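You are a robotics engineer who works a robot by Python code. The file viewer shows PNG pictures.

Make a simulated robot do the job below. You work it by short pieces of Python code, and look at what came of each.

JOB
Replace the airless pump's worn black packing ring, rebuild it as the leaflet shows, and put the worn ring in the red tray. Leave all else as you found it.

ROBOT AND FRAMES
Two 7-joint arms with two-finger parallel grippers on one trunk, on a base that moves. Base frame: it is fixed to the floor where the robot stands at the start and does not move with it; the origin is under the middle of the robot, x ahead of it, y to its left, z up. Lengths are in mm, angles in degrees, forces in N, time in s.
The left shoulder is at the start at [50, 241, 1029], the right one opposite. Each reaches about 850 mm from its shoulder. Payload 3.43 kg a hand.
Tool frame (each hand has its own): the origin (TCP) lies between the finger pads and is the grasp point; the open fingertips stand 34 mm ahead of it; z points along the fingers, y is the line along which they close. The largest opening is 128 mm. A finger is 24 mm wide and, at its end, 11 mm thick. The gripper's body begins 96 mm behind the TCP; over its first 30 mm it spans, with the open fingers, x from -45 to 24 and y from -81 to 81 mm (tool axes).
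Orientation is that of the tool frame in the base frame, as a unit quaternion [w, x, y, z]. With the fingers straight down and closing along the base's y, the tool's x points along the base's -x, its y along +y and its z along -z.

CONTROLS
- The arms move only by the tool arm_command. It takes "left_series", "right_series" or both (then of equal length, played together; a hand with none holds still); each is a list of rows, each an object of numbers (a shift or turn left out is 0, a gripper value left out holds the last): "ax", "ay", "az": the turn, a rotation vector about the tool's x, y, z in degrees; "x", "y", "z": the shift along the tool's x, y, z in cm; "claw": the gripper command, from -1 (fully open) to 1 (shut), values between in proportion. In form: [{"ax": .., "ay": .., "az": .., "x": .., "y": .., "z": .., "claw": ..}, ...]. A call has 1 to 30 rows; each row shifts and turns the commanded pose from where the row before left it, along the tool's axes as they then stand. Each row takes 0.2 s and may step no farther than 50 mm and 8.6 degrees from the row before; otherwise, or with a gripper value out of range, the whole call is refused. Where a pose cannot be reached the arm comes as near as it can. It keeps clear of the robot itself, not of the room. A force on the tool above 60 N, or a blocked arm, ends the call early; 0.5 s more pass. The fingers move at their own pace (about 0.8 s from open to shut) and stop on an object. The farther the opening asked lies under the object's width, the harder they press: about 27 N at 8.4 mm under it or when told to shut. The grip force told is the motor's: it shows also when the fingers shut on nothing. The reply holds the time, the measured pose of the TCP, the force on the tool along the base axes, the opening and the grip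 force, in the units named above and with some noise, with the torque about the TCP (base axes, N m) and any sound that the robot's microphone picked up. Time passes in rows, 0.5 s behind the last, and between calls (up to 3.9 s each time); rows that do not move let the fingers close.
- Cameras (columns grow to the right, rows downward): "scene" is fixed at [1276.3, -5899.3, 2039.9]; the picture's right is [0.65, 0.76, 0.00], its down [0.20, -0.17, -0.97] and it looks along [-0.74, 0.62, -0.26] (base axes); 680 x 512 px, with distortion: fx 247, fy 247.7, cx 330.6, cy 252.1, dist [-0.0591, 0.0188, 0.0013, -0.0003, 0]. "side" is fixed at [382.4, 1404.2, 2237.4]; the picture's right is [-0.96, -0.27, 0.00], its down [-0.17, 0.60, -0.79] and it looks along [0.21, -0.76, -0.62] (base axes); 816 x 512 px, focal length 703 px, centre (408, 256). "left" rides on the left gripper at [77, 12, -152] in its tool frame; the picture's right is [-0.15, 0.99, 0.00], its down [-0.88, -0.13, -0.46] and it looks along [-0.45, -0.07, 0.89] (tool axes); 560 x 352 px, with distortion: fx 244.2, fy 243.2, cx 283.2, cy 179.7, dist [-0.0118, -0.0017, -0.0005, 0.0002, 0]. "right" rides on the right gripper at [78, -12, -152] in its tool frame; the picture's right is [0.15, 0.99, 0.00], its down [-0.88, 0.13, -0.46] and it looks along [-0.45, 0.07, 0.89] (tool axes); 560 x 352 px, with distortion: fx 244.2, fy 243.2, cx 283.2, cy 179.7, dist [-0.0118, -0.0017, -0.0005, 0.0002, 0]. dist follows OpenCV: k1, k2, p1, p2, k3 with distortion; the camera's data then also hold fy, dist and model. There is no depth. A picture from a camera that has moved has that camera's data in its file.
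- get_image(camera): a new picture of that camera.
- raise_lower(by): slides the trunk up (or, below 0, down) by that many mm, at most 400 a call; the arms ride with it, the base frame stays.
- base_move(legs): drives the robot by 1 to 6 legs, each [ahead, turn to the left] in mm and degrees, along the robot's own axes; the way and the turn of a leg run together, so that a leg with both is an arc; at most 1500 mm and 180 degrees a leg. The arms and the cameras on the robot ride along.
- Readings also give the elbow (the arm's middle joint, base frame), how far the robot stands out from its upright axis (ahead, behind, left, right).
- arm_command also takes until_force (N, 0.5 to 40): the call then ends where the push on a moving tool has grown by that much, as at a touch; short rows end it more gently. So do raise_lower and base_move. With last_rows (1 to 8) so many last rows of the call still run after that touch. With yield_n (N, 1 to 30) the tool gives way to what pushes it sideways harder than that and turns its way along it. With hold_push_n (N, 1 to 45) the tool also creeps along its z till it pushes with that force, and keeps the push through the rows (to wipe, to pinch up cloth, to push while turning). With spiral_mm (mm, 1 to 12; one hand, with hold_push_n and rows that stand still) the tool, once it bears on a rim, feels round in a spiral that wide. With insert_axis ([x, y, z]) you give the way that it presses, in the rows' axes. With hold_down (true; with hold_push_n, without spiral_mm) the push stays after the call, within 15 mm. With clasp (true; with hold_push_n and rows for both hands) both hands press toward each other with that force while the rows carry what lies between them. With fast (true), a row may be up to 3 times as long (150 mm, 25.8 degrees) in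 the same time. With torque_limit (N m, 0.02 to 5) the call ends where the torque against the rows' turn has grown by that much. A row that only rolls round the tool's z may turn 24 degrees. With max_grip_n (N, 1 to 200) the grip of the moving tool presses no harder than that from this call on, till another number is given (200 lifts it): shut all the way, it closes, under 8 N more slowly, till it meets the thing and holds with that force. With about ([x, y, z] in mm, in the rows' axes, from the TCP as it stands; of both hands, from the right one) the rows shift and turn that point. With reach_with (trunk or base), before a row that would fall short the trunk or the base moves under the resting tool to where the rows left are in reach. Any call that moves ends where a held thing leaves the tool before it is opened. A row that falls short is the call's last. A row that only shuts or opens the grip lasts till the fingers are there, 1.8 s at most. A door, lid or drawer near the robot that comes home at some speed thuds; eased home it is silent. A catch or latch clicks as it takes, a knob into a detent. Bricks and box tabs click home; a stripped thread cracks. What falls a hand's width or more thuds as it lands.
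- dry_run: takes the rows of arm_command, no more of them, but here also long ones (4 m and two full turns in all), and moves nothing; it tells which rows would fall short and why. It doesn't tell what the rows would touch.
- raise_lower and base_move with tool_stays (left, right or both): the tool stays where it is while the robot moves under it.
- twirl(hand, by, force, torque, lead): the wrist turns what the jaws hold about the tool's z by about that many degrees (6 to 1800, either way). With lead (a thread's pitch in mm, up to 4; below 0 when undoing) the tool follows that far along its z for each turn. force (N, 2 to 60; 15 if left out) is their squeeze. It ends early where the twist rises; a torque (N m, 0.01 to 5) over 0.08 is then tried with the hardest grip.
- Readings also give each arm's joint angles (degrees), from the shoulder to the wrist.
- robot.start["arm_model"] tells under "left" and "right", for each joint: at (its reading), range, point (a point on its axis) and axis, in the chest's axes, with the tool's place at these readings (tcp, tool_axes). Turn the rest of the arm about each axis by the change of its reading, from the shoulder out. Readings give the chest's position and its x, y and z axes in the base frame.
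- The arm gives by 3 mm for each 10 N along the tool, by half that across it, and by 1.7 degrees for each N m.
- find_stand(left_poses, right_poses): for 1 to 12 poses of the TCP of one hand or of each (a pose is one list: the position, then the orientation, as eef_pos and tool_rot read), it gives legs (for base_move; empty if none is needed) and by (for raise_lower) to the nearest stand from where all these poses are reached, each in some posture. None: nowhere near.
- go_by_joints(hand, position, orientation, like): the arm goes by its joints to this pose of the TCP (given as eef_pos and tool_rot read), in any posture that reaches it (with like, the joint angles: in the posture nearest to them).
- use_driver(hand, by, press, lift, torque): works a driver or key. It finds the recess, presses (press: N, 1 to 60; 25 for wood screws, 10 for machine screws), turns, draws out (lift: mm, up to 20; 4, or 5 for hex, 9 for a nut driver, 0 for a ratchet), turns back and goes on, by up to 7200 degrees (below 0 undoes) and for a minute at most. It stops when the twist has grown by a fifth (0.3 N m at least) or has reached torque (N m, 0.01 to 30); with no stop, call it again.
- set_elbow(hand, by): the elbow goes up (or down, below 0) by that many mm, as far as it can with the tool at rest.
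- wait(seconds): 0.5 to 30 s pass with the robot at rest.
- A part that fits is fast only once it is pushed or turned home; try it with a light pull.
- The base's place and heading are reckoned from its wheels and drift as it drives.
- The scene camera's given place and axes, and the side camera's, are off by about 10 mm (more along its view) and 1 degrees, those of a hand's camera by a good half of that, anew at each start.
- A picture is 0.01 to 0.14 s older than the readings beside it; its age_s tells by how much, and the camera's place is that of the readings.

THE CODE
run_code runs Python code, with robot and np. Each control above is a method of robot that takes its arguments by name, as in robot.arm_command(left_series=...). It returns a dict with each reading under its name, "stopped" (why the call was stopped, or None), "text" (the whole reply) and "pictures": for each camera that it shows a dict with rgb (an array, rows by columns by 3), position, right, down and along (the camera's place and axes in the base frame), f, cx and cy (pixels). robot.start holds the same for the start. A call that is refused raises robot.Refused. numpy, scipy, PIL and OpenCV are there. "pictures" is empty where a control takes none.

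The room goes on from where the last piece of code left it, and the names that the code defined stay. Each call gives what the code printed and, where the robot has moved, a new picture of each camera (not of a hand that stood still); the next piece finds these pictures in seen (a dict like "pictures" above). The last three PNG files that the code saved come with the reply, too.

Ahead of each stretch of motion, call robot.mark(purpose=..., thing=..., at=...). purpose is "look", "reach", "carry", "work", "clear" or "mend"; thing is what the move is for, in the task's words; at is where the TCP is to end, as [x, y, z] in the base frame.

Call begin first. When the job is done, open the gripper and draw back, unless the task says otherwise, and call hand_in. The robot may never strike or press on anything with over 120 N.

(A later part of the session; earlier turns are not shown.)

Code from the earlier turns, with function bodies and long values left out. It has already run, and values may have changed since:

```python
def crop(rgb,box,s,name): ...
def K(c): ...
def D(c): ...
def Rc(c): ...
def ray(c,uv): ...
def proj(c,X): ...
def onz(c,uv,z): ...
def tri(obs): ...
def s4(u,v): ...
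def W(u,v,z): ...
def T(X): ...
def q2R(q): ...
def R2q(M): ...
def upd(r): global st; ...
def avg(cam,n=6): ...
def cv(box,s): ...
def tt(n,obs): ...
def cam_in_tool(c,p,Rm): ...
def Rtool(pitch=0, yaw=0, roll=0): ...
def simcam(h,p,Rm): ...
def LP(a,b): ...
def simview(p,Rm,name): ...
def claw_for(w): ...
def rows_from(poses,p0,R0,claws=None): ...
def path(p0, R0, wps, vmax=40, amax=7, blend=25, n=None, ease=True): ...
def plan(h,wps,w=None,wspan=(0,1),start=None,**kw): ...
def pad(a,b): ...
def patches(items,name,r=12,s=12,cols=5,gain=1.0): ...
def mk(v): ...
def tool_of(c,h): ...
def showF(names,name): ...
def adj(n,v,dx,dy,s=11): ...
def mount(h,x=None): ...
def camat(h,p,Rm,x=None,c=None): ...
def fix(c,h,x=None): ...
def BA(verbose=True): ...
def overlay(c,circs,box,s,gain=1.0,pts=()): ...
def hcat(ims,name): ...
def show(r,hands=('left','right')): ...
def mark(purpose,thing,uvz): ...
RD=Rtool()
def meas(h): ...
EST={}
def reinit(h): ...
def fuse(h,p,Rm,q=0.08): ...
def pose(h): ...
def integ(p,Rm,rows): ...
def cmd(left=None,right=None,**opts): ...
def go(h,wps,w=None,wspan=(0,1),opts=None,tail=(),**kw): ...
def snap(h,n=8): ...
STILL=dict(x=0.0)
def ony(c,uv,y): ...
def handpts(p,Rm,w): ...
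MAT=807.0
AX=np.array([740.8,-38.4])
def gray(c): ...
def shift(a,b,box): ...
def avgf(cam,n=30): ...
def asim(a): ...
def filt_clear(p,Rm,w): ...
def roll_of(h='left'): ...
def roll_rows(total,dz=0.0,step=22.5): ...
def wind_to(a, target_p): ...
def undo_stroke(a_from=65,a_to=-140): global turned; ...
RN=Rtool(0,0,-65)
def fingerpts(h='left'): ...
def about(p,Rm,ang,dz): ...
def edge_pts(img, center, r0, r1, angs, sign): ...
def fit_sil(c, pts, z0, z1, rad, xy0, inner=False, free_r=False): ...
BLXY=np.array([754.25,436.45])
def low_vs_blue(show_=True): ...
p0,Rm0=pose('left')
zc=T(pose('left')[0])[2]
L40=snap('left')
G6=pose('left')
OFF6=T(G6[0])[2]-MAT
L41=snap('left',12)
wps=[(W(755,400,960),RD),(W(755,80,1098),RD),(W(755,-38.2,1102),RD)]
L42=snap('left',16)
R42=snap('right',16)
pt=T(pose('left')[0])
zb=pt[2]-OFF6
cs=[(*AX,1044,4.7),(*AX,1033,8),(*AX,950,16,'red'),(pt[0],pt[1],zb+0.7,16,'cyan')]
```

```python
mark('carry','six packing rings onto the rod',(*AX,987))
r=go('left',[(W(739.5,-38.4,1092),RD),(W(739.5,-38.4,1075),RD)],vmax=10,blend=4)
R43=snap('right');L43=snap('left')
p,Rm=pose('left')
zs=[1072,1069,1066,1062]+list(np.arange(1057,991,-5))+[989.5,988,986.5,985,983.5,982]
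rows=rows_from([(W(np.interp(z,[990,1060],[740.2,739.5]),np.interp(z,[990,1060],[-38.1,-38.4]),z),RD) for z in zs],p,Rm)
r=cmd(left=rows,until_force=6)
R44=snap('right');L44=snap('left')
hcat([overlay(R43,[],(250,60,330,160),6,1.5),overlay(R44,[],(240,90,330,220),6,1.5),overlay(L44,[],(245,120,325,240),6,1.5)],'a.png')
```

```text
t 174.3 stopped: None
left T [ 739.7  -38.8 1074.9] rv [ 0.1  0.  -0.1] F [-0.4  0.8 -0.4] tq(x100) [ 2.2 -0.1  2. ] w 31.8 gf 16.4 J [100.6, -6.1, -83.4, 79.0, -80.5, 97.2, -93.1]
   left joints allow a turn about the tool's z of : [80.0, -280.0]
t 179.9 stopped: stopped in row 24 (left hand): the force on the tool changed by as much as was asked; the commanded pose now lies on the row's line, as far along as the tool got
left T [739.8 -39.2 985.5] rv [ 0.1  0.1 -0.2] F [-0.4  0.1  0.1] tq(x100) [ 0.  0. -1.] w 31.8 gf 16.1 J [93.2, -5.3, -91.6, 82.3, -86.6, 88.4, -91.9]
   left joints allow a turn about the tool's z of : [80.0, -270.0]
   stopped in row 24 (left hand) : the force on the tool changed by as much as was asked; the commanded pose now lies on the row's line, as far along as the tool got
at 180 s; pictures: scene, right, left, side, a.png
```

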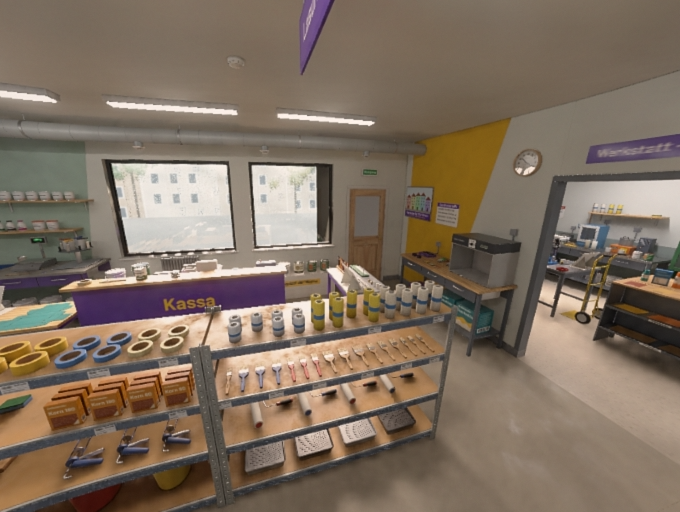

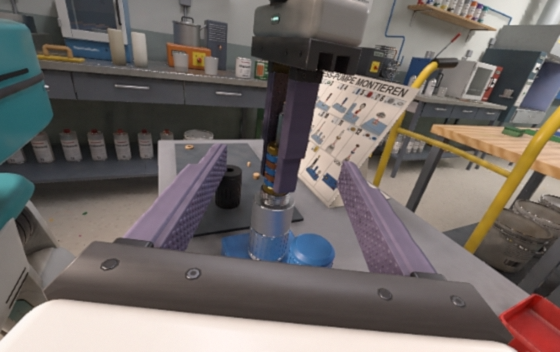

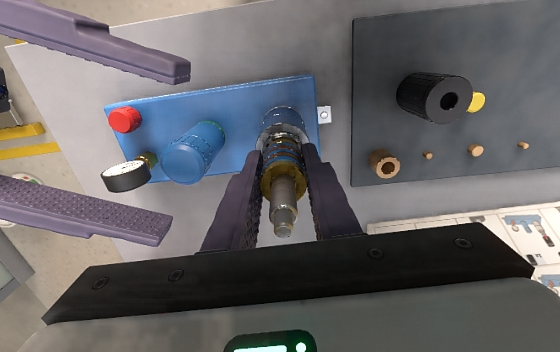

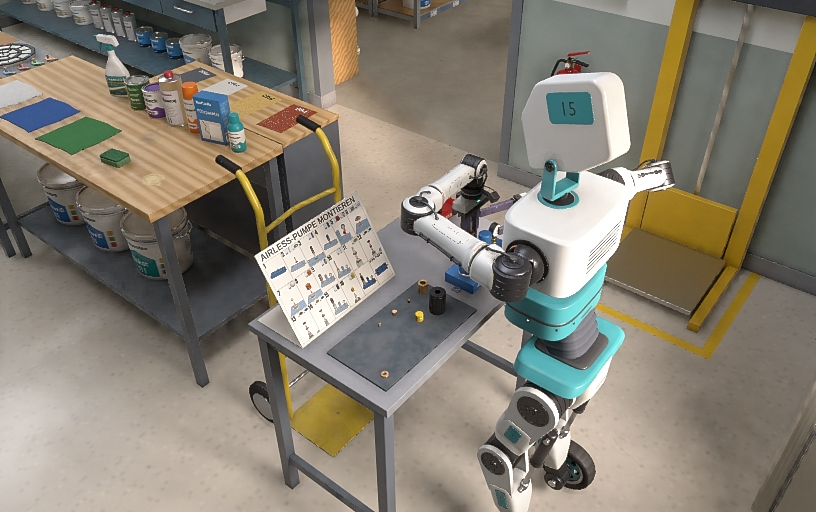

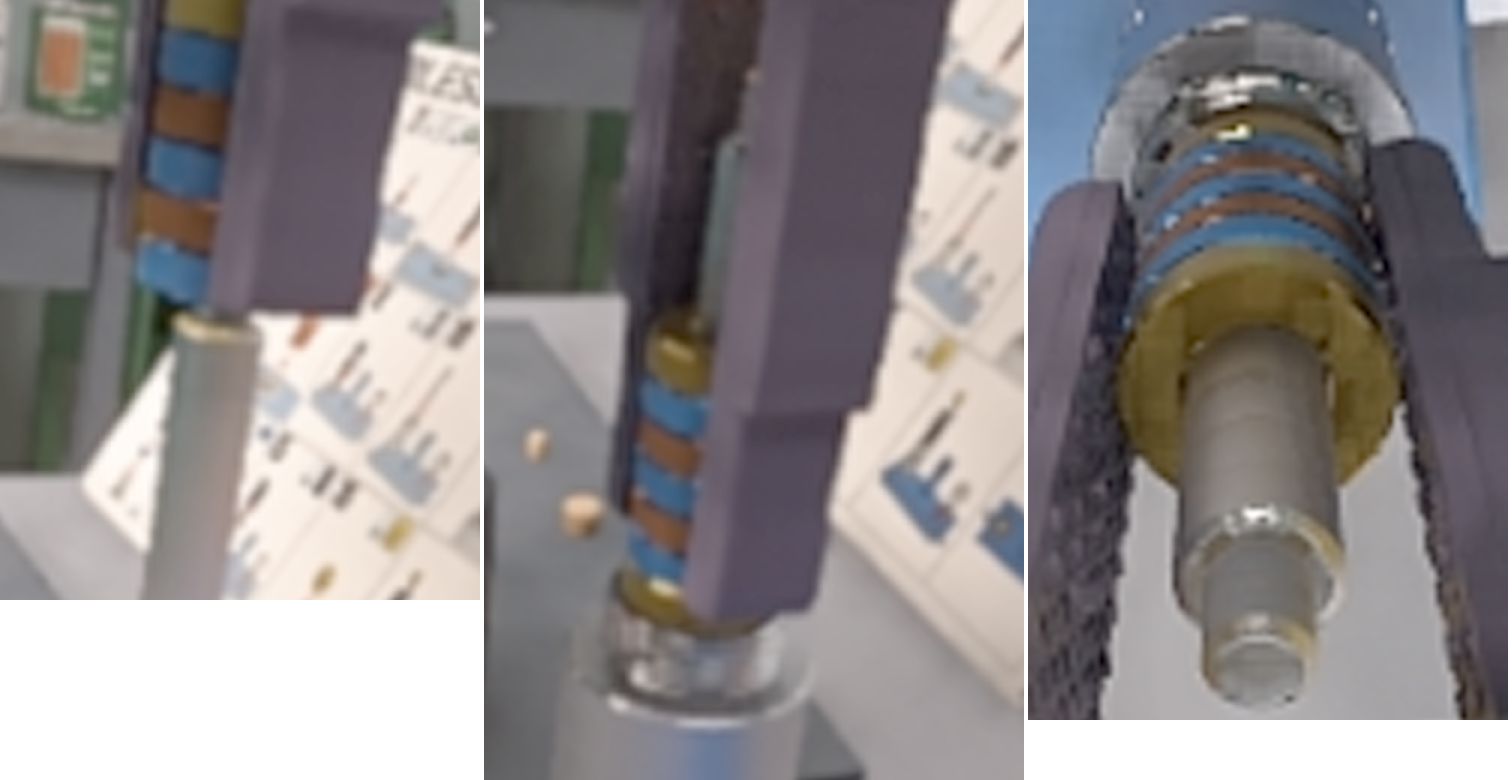

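```python
EST['left'][0]=W(740.1,-38.5,985.7)
mark('clear','packing rings',(*AX,1094))
r=cmd(left=[dict(claw=claw_for(50))],max_grip_n=200)
mark('reach','black packing nut',(725.4,136.5,873))
wps=[(W(740.2,-38.4,1096),RD),(W(736,40,1098),Rtool(0,0,-18)),(W(725.4,136.5,1010),Rtool(0,0,-50)),(W(725.4,136.5,935),RN)]
r=go('left',wps,w=66,wspan=(0.3,1),vmax=38,blend=16)
L45=snap('left',12);R45=snap('right',16)
zs=[942,950,958,966,974,982,990,998]
hcat([overlay(L45,[(725.4,136.5,881,24),(725.4,136.5,881,9),(725.4,136.5,807,24.5)],(235,95,330,200),7,1.8),overlay(R45,[(*AX,1044,4.7),(*AX,1033,8),(*AX,998,16)],(245,90,320,220),7,1.4)],'a.png')
```

```text
t 180.5 stopped: None
left T [740.  -38.8 985.6] rv [ 0.1  0.1 -0.2] F [ 0.  -0.3 -0.2] tq(x100) [ 2.4  2.1 -3. ] w 49.7 gf 0.1 J [93.2, -5.3, -91.6, 82.3, -86.6, 88.4, -91.9]
   left_mean force : [-0.16, -0.19, 0.31]
   right_mean force : [-0.11, 0.15, -0.45]
   left joints allow a turn about the tool's z of : [80.0, -270.0]
t 183.7 stopped: None
left T [726.5 137.2 934.3] rv [ -0.   -0.  -64.7] F [-0.   0.1 -0.1] tq(x100) [3.7 1.6 0. ] w 65.8 gf 0.0 J [89.7, 27.0, -97.3, 113.1, -93.2, 83.4, -28.8]
   left joints allow a turn about the tool's z of : [140.0, -200.0]
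at 184 s; pictures: scene, right, left, side, a.png
```

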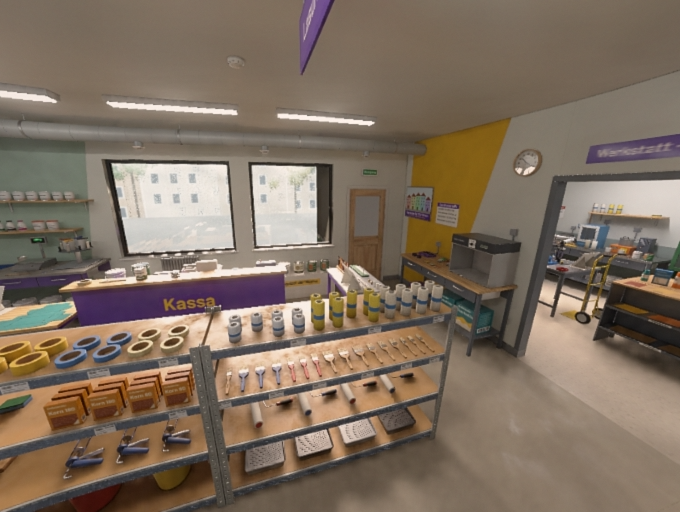

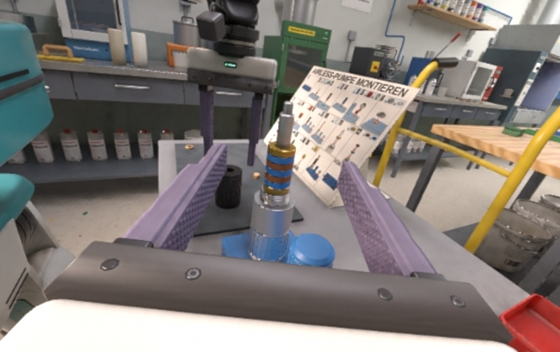

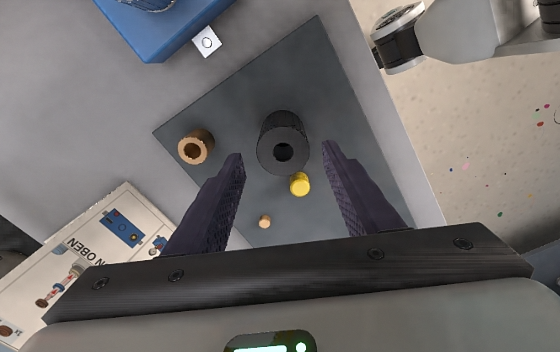

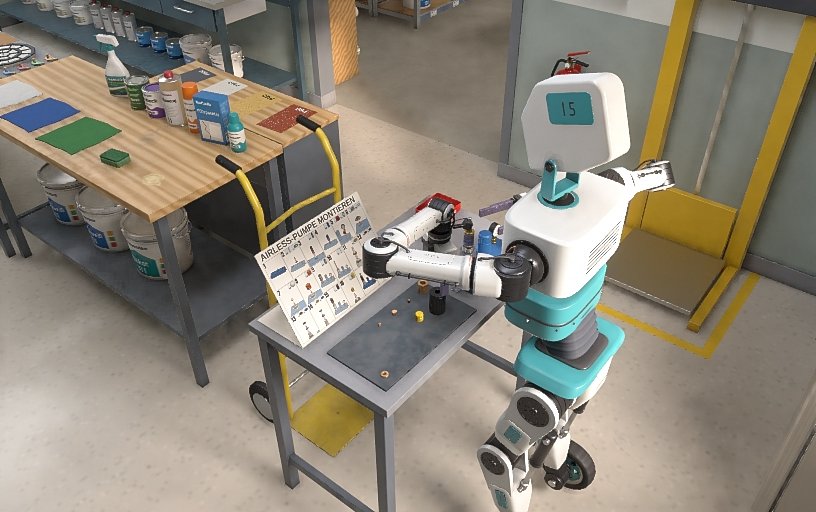

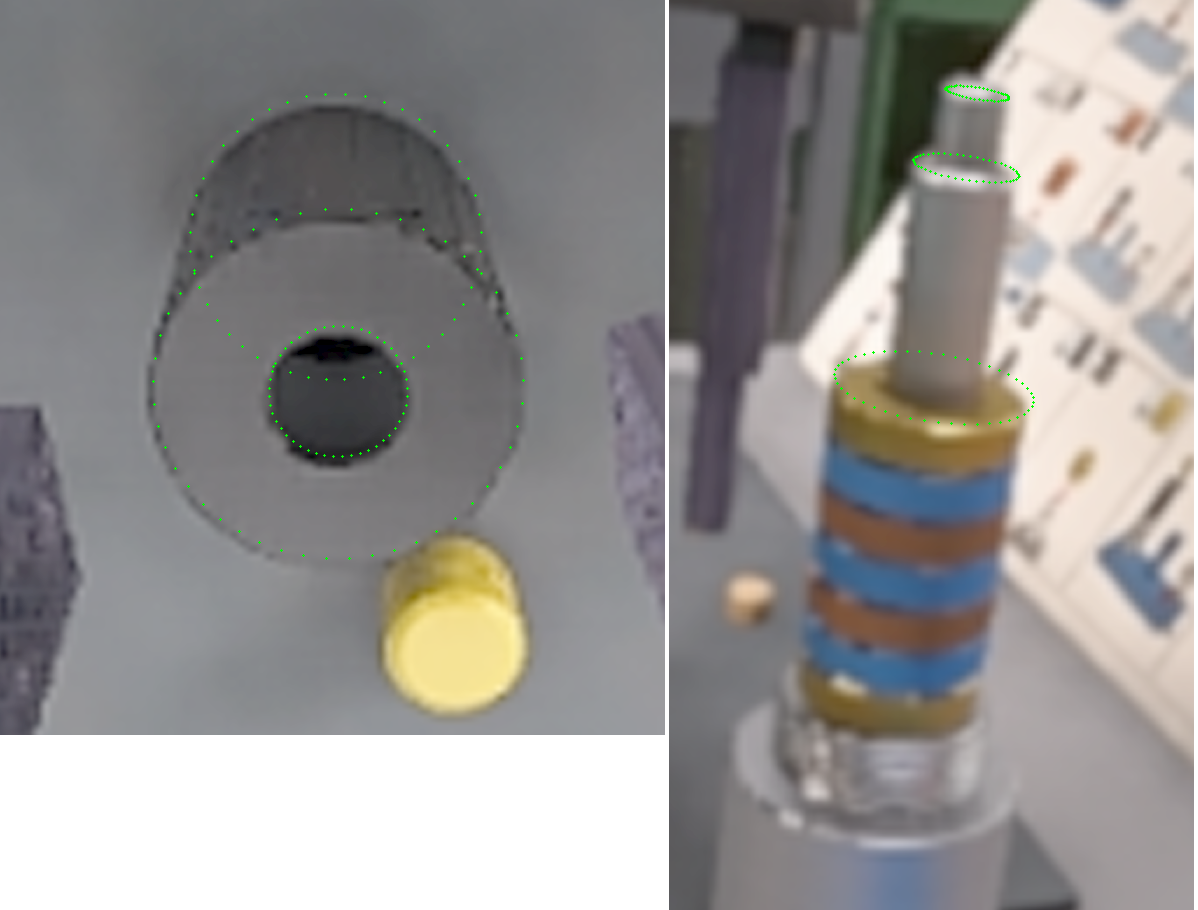

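```python
z_=cv((235,95),7);NC=T(onz(L45,z_(337.5,398),881));print(NC, T(onz(L45,z_(337,393),881)))
r=go('left',[(W(NC[0],NC[1],873.3),RN)],vmax=20,tail=[dict(claw=1.0),STILL,STILL])
L46=snap('left',12);pt=T(pose('left')[0]);OFFN=pt[2]-MAT
hcat([overlay(L46,[(pt[0],pt[1],881,24),(pt[0],pt[1],881,9),(pt[0],pt[1],807,24.5)],(235,110,330,225),8,1.8)],'a.png')
RS=Rtool(0,0,-140)
wps=[(W(NC[0],NC[1],960),Rtool(0,0,-75)),(W(732,90,1110),Rtool(0,0,-105)),(W(738,10,1132),Rtool(0,0,-128)),(W(740.3,-38.3,1130),RS)]
rows=plan('left',wps,vmax=36,amax=7.5,blend=20);print(len(rows),robot.dry_run(left_series=rows)['text'])
print([np.round(T(a)) for a,b in path(*pose('left'),wps,vmax=36,amax=7.5,blend=20)])
```

```text
[725.9 137.1 881. ] [725.6 136.5 881. ]
t 186.2 stopped: None
left T [726.1 137.1 873.5] rv [ -0.1  -0.1 -65. ] F [-0.   0.6 -0.1] tq(x100) [-0.1 -2.2  1. ] w 47.8 gf 26.8 J [83.5, 26.0, -101.9, 110.5, -100.9, 78.5, -28.5]
   left_mean force : [0.33, 0.16, 0.24]
   right_mean force : [-0.24, -0.2, 0.09]
   left joints allow a turn about the tool's z of : [140.0, -210.0]
13 every row is in reach
[array([726., 137., 888.]), array([726., 137., 918.]), array([726., 136., 954.]), array([727., 128., 988.]), array([ 728.,  117., 1023.]), array([ 730.,  107., 1057.]), array([ 731.,   96., 1091.]), array([ 733.,   78., 1113.]), array([ 735.,   53., 1120.]), array([ 737.,   27., 1127.]), array([ 738.,   -1., 1131.]), array([ 740.,  -26., 1130.]), array([ 740.,  -38., 1130.])]
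at 186 s; pictures: scene, right, left, side, a.png
```

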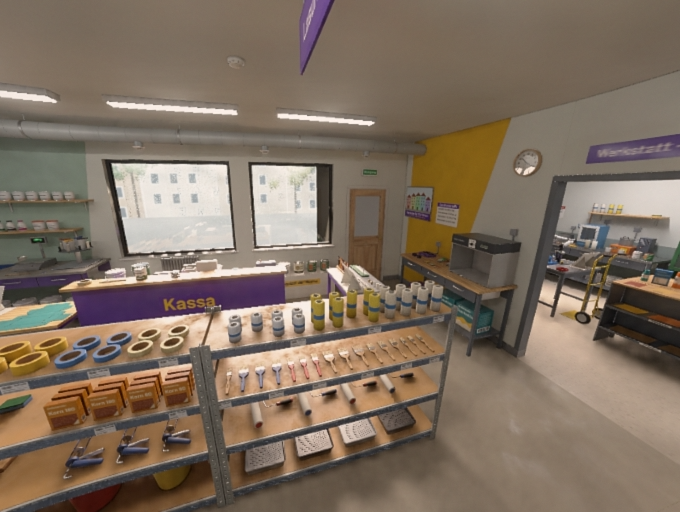

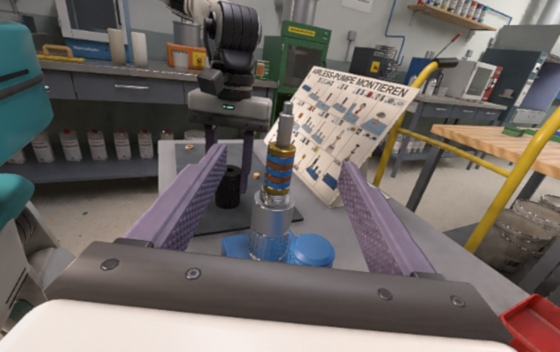

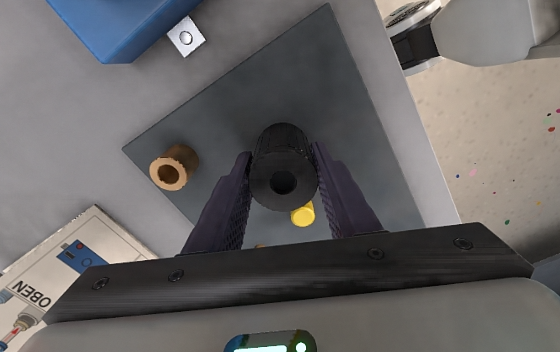

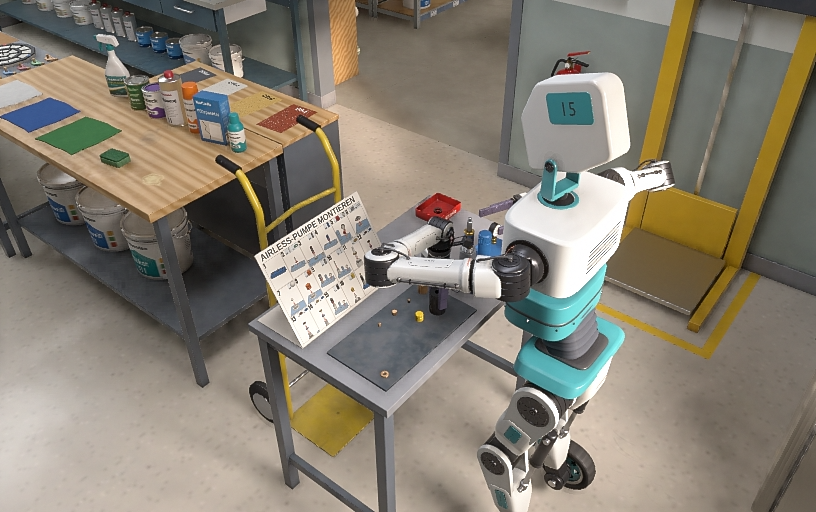

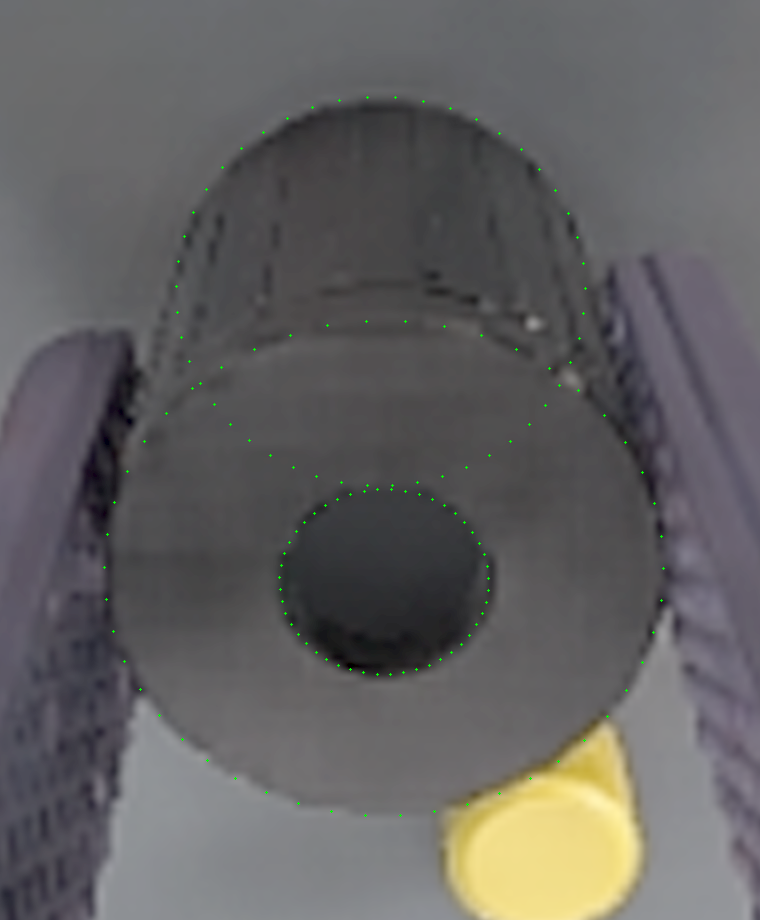

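```python
mark('carry','black packing nut onto the pump',(*AX,1004))
r=cmd(left=rows)
L47=snap('left',12);R47=snap('right',12);pt=T(pose('left')[0])
cs=[(*AX,1044,4.7),(*AX,1033,8),(*AX,998,16),(*AX,928,26,'red'),(pt[0],pt[1],pt[2]-OFFN,24.5,'cyan')]
hcat([overlay(L47,cs,(250,85,320,160),10,1.5),overlay(R47,cs,(250,50,330,160),7,1.4)],'a.png')
```

```text
t 189.3 stopped: None
left T [ 740.   -38.  1130.4] rv [   0.2   -0.2 -140.2] F [ 0.7 -0.8 -0.5] tq(x100) [-1.3  0.5  1. ] w 47.8 gf 27.0 J [111.9, -6.5, -86.5, 74.7, -69.4, 96.6, 43.6]
   left joints allow a turn about the tool's z of : [210.0, -140.0]
at 189 s; pictures: scene, left, side, a.png
```

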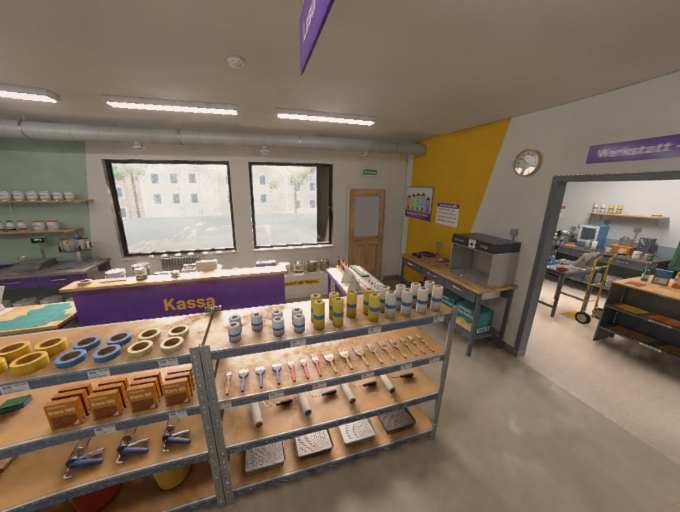

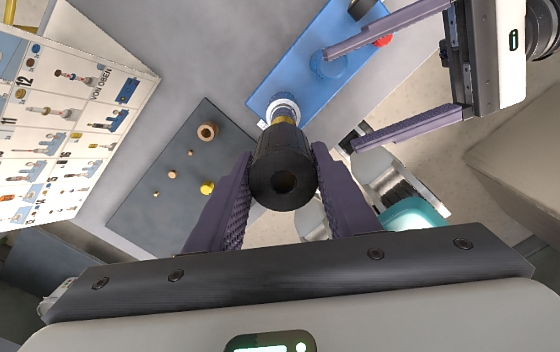

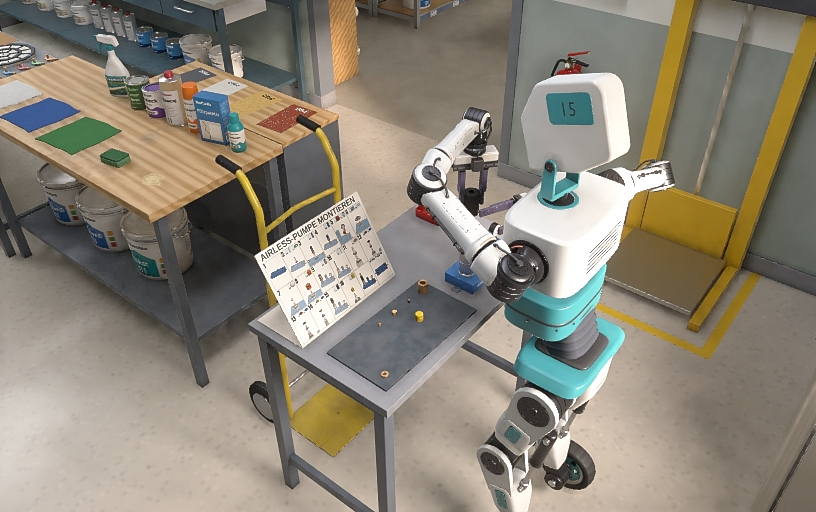

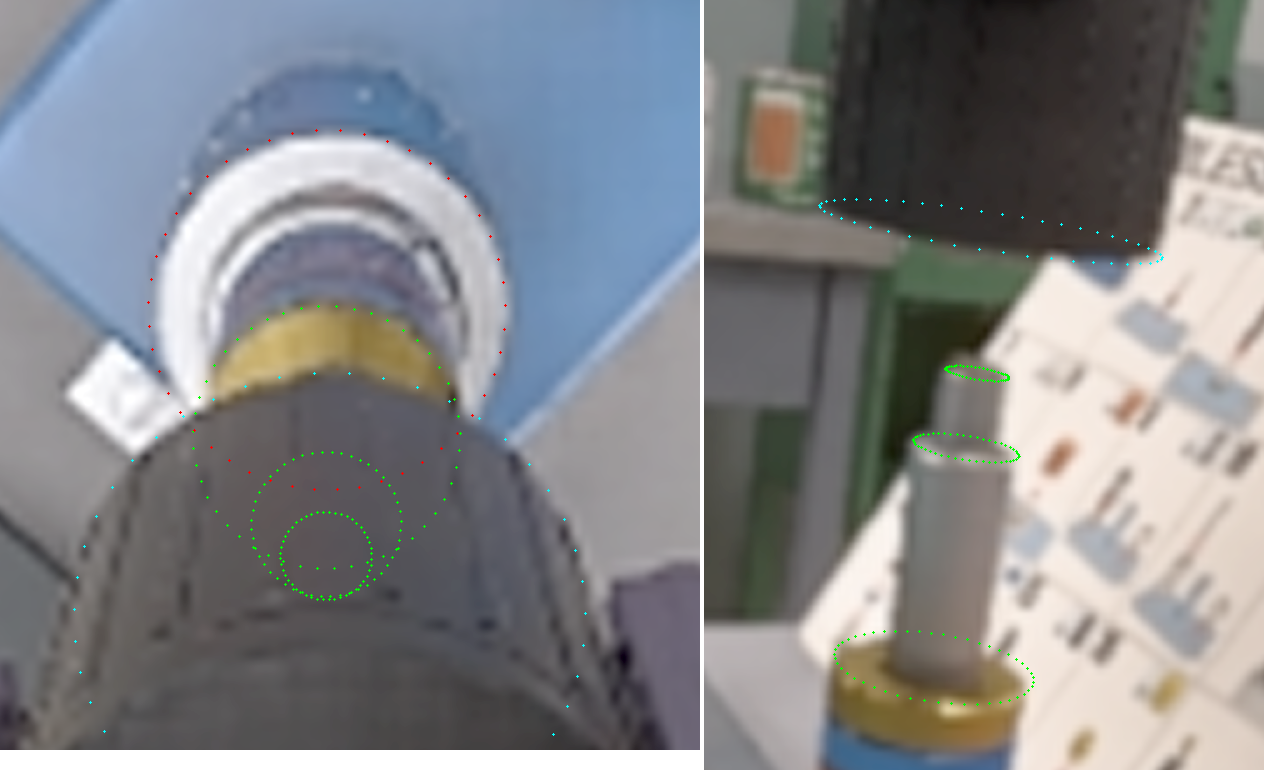

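```python
r=go('left',[(W(740.2,-38.6,1072),RS)],vmax=18)
p,Rm=pose('left')
zs=[1068,1064]+list(np.arange(1059,1013,-5))+[1011,1008.5,1006.5,1005,1003.5,1002,1000.5,999,997.5]
rows=rows_from([(W(740.3,-38.6,z),RS) for z in zs],p,Rm)
r=cmd(left=rows,until_force=6)
L48=snap('left');R48=snap('right',12)
hcat([overlay(L48,[],(235,100,330,235),6,1.7),overlay(R48,[(*AX,z,24.5) for z in (937,)],(240,130,320,240),7,1.4)],'a.png')
```

```text
t 190.6 stopped: None
left T [ 740.2  -39.1 1072.2] rv [   0.2    0.2 -139.8] F [ 0.6  0.2 -1.2] tq(x100) [-0.1 -2.2 -1. ] w 47.8 gf 26.7 J [106.6, -5.6, -90.6, 79.5, -73.4, 90.6, 45.1]
   left joints allow a turn about the tool's z of : [210.0, -140.0]
t 195.1 stopped: stopped in row 20 (left hand): the force on the tool changed by as much as was asked; the commanded pose now lies on the row's line, as far along as the tool got
left T [ 740.7  -38.7 1003.8] rv [  -0.2    0.1 -139.6] F [ 1.3 -0.8  1. ] tq(x100) [ 2.2 -0.1  2. ] w 48.1 gf 26.9 J [100.5, -5.7, -96.0, 81.7, -78.4, 84.6, 46.4]
   left joints allow a turn about the tool's z of : [220.0, -130.0]
   stopped in row 20 (left hand) : the force on the tool changed by as much as was asked; the commanded pose now lies on the row's line, as far along as the tool got
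at 195 s; pictures: scene, left, side, a.png
```

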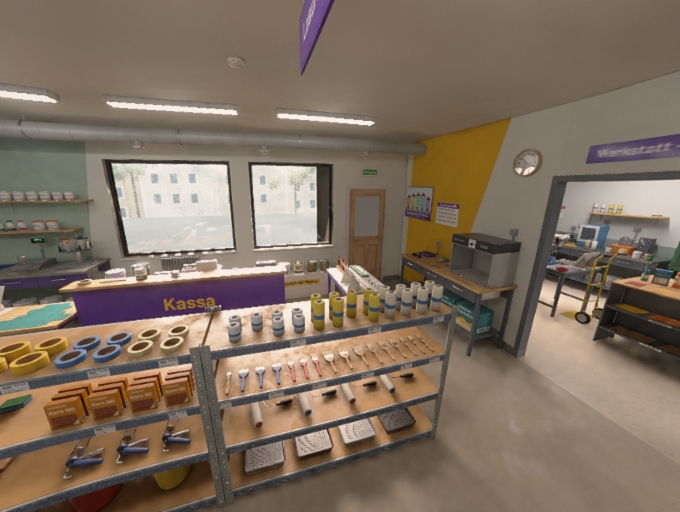

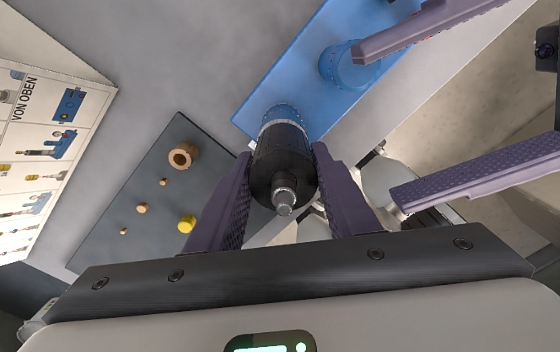

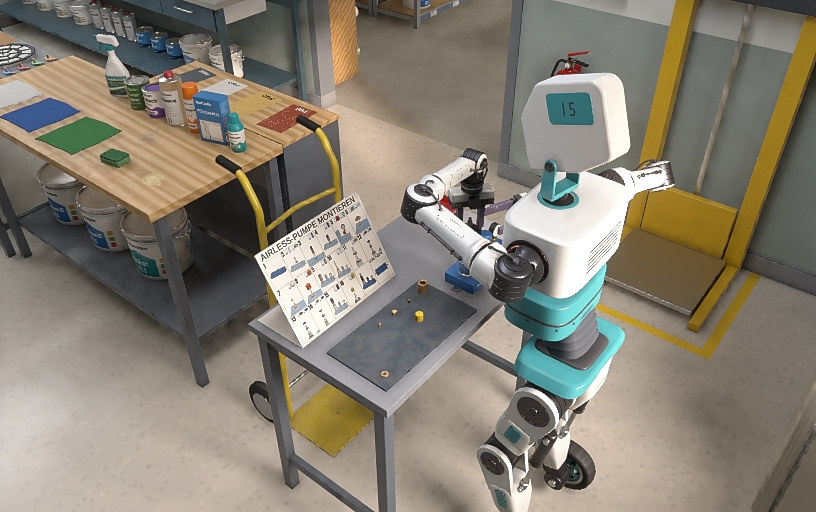

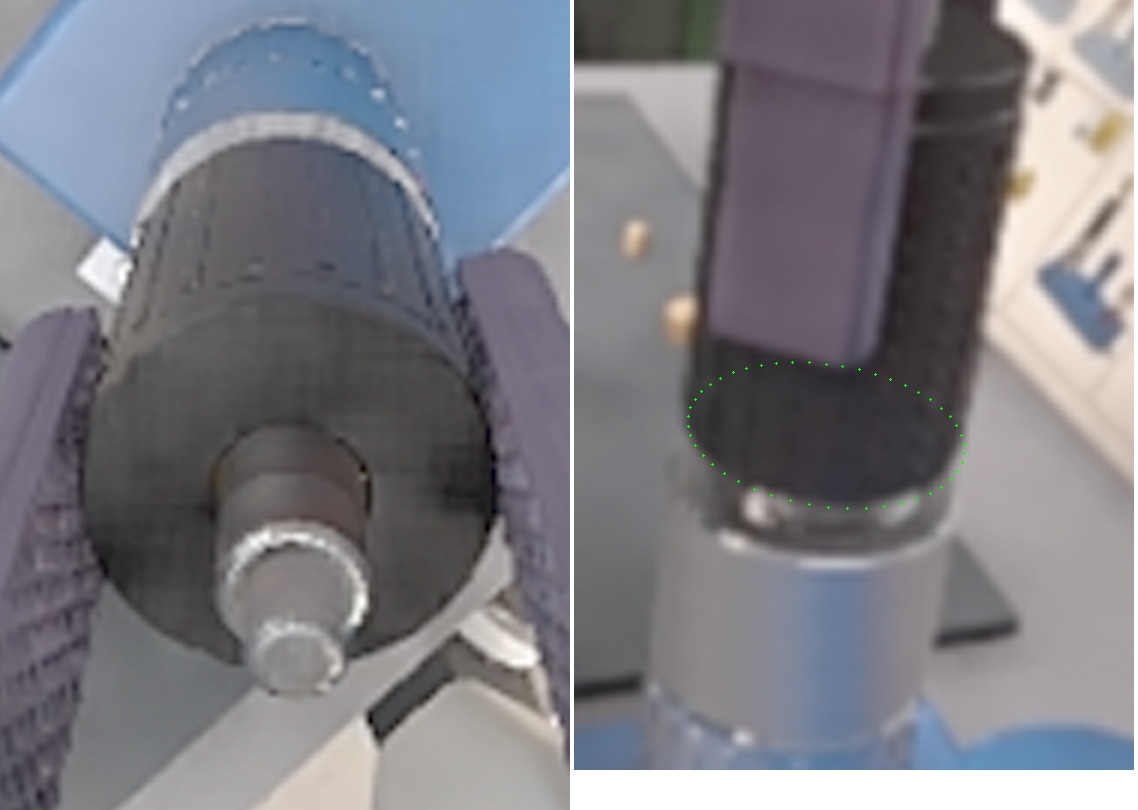

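```python
mark('work','black packing nut',(*AX,998))
r=cmd(left=roll_rows(203,step=18)+[STILL,STILL],hold_push_n=5,torque_limit=0.5)
print([l for l in r['text'].split('\n') if not l.startswith(('right','left_','chest','trunk','robot','stands'))])
L49=snap('left');R49=snap('right',12);tight=203
hcat([overlay(c,[(*AX,937,24.5)],(240,160,320,240),7,1.4) for c in (R48,R49)],'a.png')
```

```text
t 198.2 stopped: None
left T [ 740.4  -38.3 1002.8] rv [-0.1  0.  63.4] F [-0.9  0.1  2.3] tq(x100) [ -8.7 -23.2   4. ] w 48.1 gf 26.0 J [94.2, -5.5, -89.4, 81.9, -85.9, 90.9, -155.7]
   left_mean force : [-0.76, 0.86, 3.03]
   right_mean force : [-0.39, -0.7, -0.2]
   left joints allow a turn about the tool's z of : [10.0, -330.0]
['t: 198.2', "left joints allow a turn about the tool's z of: [10.0, -330.0]"]
at 198 s; pictures: scene, right, left, side, a.png
```

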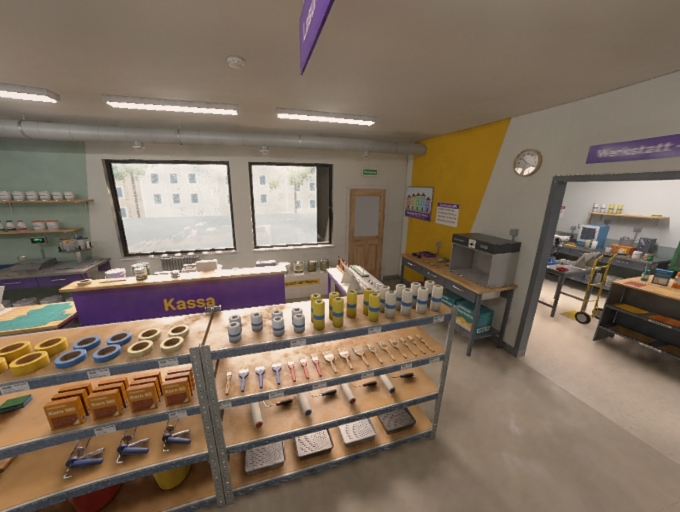

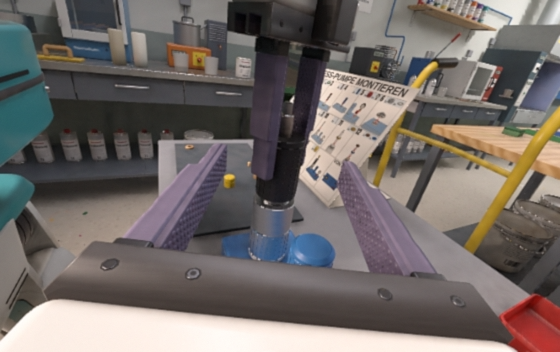

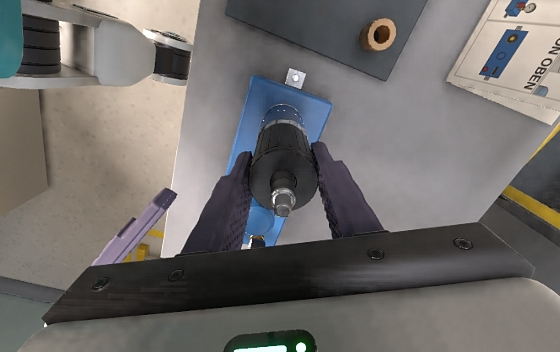

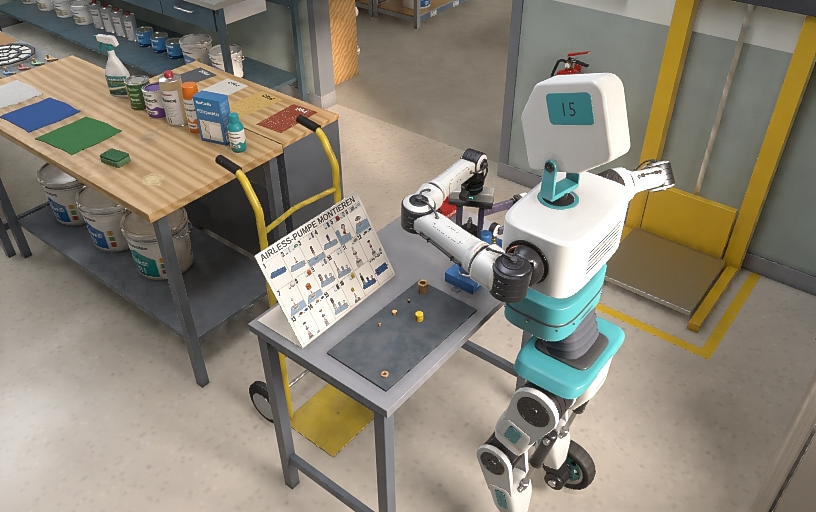

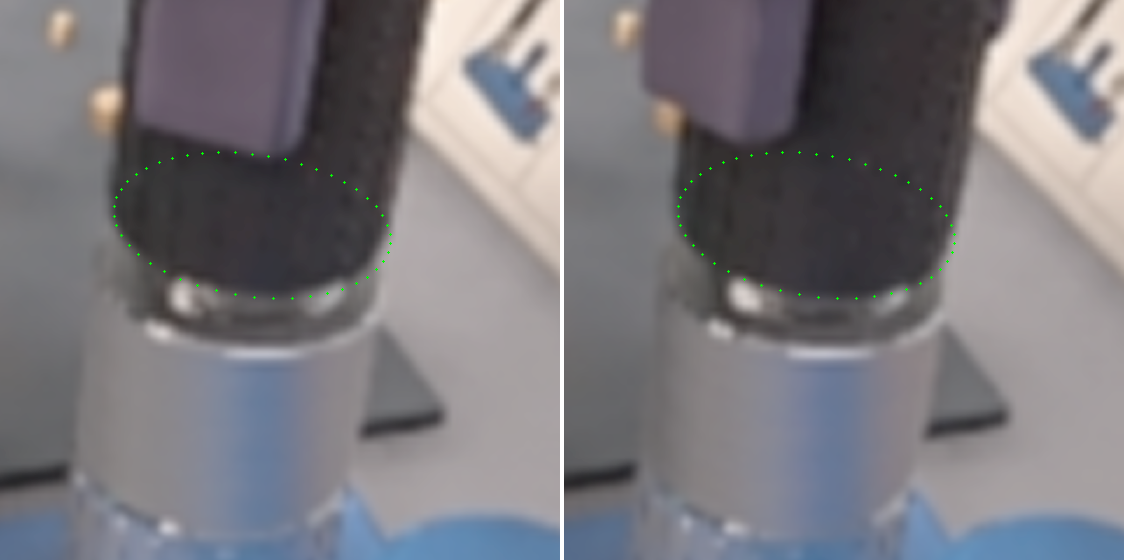

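```python
AXL=np.array([740.4,-38.4])
def do_stroke(a_from=-140,a_to=63,lim=0.4):
    global tight
    z=T(pose('left')[0])[2]
    rows=[dict(claw=claw_for(60))]+wind_to(a_from,W(*AXL,z))+[dict(claw=1.0)]
    r=cmd(left=rows)
    a0=roll_of()
    r=cmd(left=roll_rows(a_to-a_from,dz=2*(a_to-a_from)/360,step=20),torque_limit=lim)
    tight+=roll_of()-a0;print('tight',tight)
    return r['stopped']
Rs=[R49]
for i in range(3):
    s=do_stroke();Rs.append(snap('right'))
    if s: break
hcat([overlay(c,[(*AX,937,24.5)],(245,175,310,225),6,1.4) for c in Rs],'a.png')
```

```text
t 203.1 stopped: None
left T [ 740.4  -38.8 1001.8] rv [  -0.2    0.  -140.2] F [ 0.2 -0.   0.5] tq(x100) [-0.9 -0.4  0. ] w 48.5 gf 27.3 J [98.7, -5.6, -94.6, 81.7, -80.3, 85.9, 47.4]
   left joints allow a turn about the tool's z of : [220.0, -130.0]
t 205.9 stopped: None
left T [ 740.3  -38.6 1000.4] rv [ 0.   0.1 62.8] F [ 1.9 -1.4  0.2] tq(x100) [ -9.7 -25.8   3. ] w 48.5 gf 27.0 J [93.5, -5.4, -89.2, 82.1, -86.7, 91.0, -154.9]
   left joints allow a turn about the tool's z of : [10.0, -330.0]
tight 405.99290381117993
t 210.0 stopped: None
left T [ 740.   -38.3 1000.3] rv [  -0.1    0.  -140.1] F [-0.   0.3  0.6] tq(x100) [ 0.6 -4.1  1. ] w 49.1 gf 27.1 J [99.4, -5.5, -95.0, 82.0, -79.7, 85.5, 47.2]
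   left joints allow a turn about the tool's z of : [220.0, -130.0]
t 212.8 stopped: None
left T [740.2 -38.6 999.1] rv [-0.   0.  62.9] F [ 1.  -0.9  0.1] tq(x100) [ -6.4 -15.7   6. ] w 49.1 gf 26.9 J [93.8, -5.5, -89.2, 82.0, -86.4, 91.0, -155.0]
   left joints allow a turn about the tool's z of : [10.0, -330.0]
tight 608.9412548731582
t 217.1 stopped: None
left T [740.1 -38.3 998.9] rv [  -0.     0.1 -140.1] F [ 0.2  0.5 -1.1] tq(x100) [ 1.2 -2.8  0. ] w 48.4 gf 26.8 J [98.1, -5.4, -94.6, 82.3, -81.2, 85.6, 47.5]
   left joints allow a turn about the tool's z of : [220.0, -130.0]
t 219.9 stopped: None
left T [740.4 -38.5 997.7] rv [ 0. -0. 63.] F [ 1.9 -4.6 -0.4] tq(x100) [13.8 -1.8  2. ] w 48.4 gf 27.1 J [93.2, -5.4, -89.6, 82.2, -86.9, 90.6, -155.2]
   left joints allow a turn about the tool's z of : [10.0, -330.0]
tight 812.005964537873
at 220 s; pictures: scene, right, left, side, a.png
```

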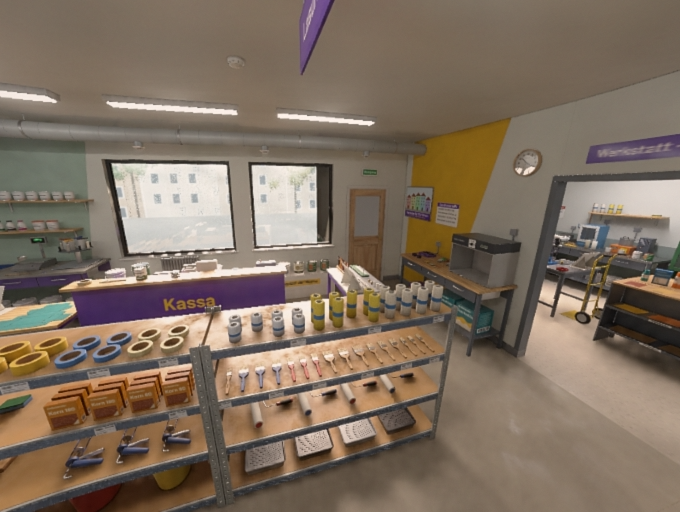

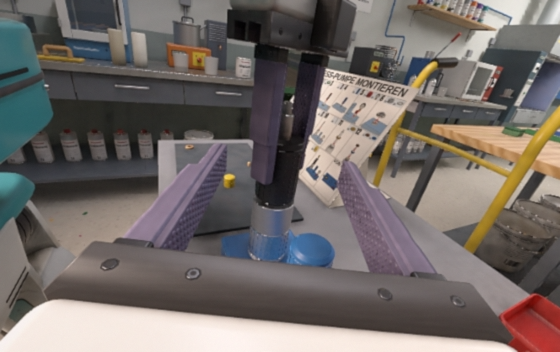

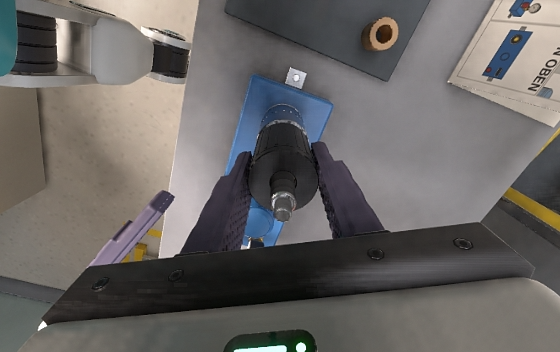

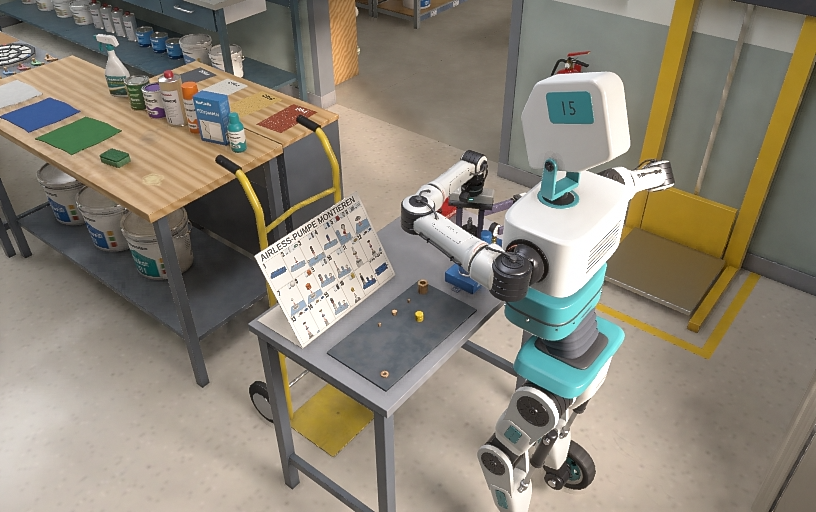

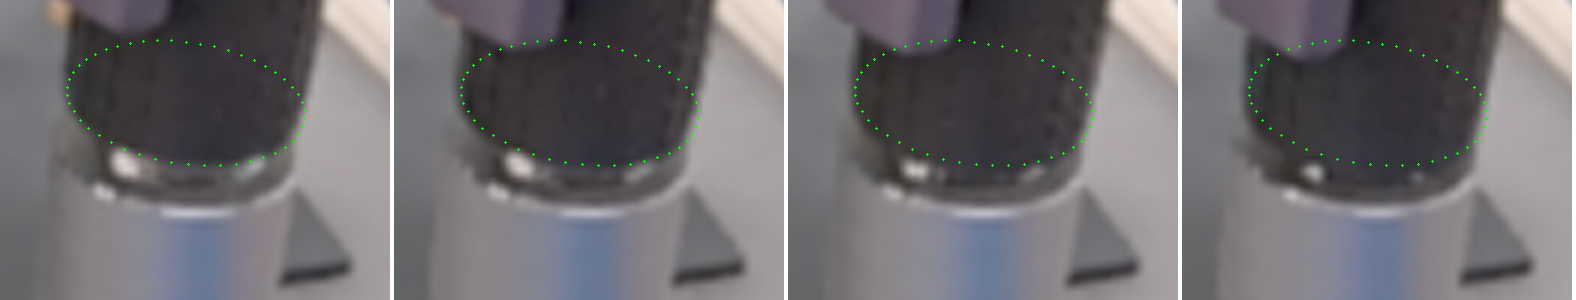

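```python
def do_stroke2(rows_turn,a_from=-140,lim=0.4):
    global tight
    z=T(pose('left')[0])[2]
    r=cmd(left=[dict(claw=claw_for(60))]+wind_to(a_from,W(*AXL,z))+[dict(claw=1.0)])
    a0=roll_of()
    r=cmd(left=[dict(az=float(a),z=float(a)*0.2/360) for a in rows_turn],torque_limit=lim)
    tight+=roll_of()-a0;print('tight',tight);return r['stopped']
s=do_stroke2([10]+[20]*6+[14]+[8]*7+[3]);Rs=[Rs[-1],snap('right')]
if not s:
    s=do_stroke2([5]*30,a_from=-100);Rs.append(snap('right'))
hcat([overlay(c,[(*AX,937,24.5)],(245,175,310,225),7,1.4) for c in Rs],'a.png')
```

```text
t 224.8 stopped: None
left T [740.2 -38.3 997.6] rv [   0.     0.1 -140. ] F [ 0.3 -0.2 -0.3] tq(x100) [ 2.2 -0.1  1. ] w 47.4 gf 27.3 J [97.0, -5.3, -93.8, 82.5, -82.5, 86.5, 47.7]
   left joints allow a turn about the tool's z of : [220.0, -130.0]
t 228.4 stopped: None
left T [740.4 -38.7 996.4] rv [ 0. -0. 63.] F [ 2.1 -3.5 -0.9] tq(x100) [3.2 0.2 4. ] w 47.4 gf 27.0 J [92.9, -5.4, -89.5, 82.1, -87.2, 90.6, -155.4]
   left joints allow a turn about the tool's z of : [10.0, -330.0]
tight 1015.0625789932651
t 232.8 stopped: None
left T [740.1 -37.9 996.5] rv [  -0.     0.1 -100.1] F [ 0.5 -0.5 -1.1] tq(x100) [ 0.  0. -3.] w 48.8 gf 26.9 J [95.4, -5.1, -92.2, 82.4, -84.1, 87.9, 7.7]
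   left joints allow a turn about the tool's z of : [180.0, -170.0]
t 237.1 stopped: stopped in row 14 (left hand): the torque grew by the amount asked; the commanded pose is now the measured one
left T [741.1 -37.6 996.4] rv [ -0.1   0.1 -33.8] F [ 0.7 -0.1  0.4] tq(x100) [ -0.1  -2.2 -23. ] w 48.7 gf 26.7 J [94.1, -5.3, -90.8, 81.9, -85.7, 89.5, -58.7]
   left joints allow a turn about the tool's z of : [110.0, -230.0]
   stopped in row 14 (left hand) : the torque grew by the amount asked; the commanded pose is now the measured one
tight 1081.3006636416899
at 237 s; pictures: scene, right, left, side, a.png
```

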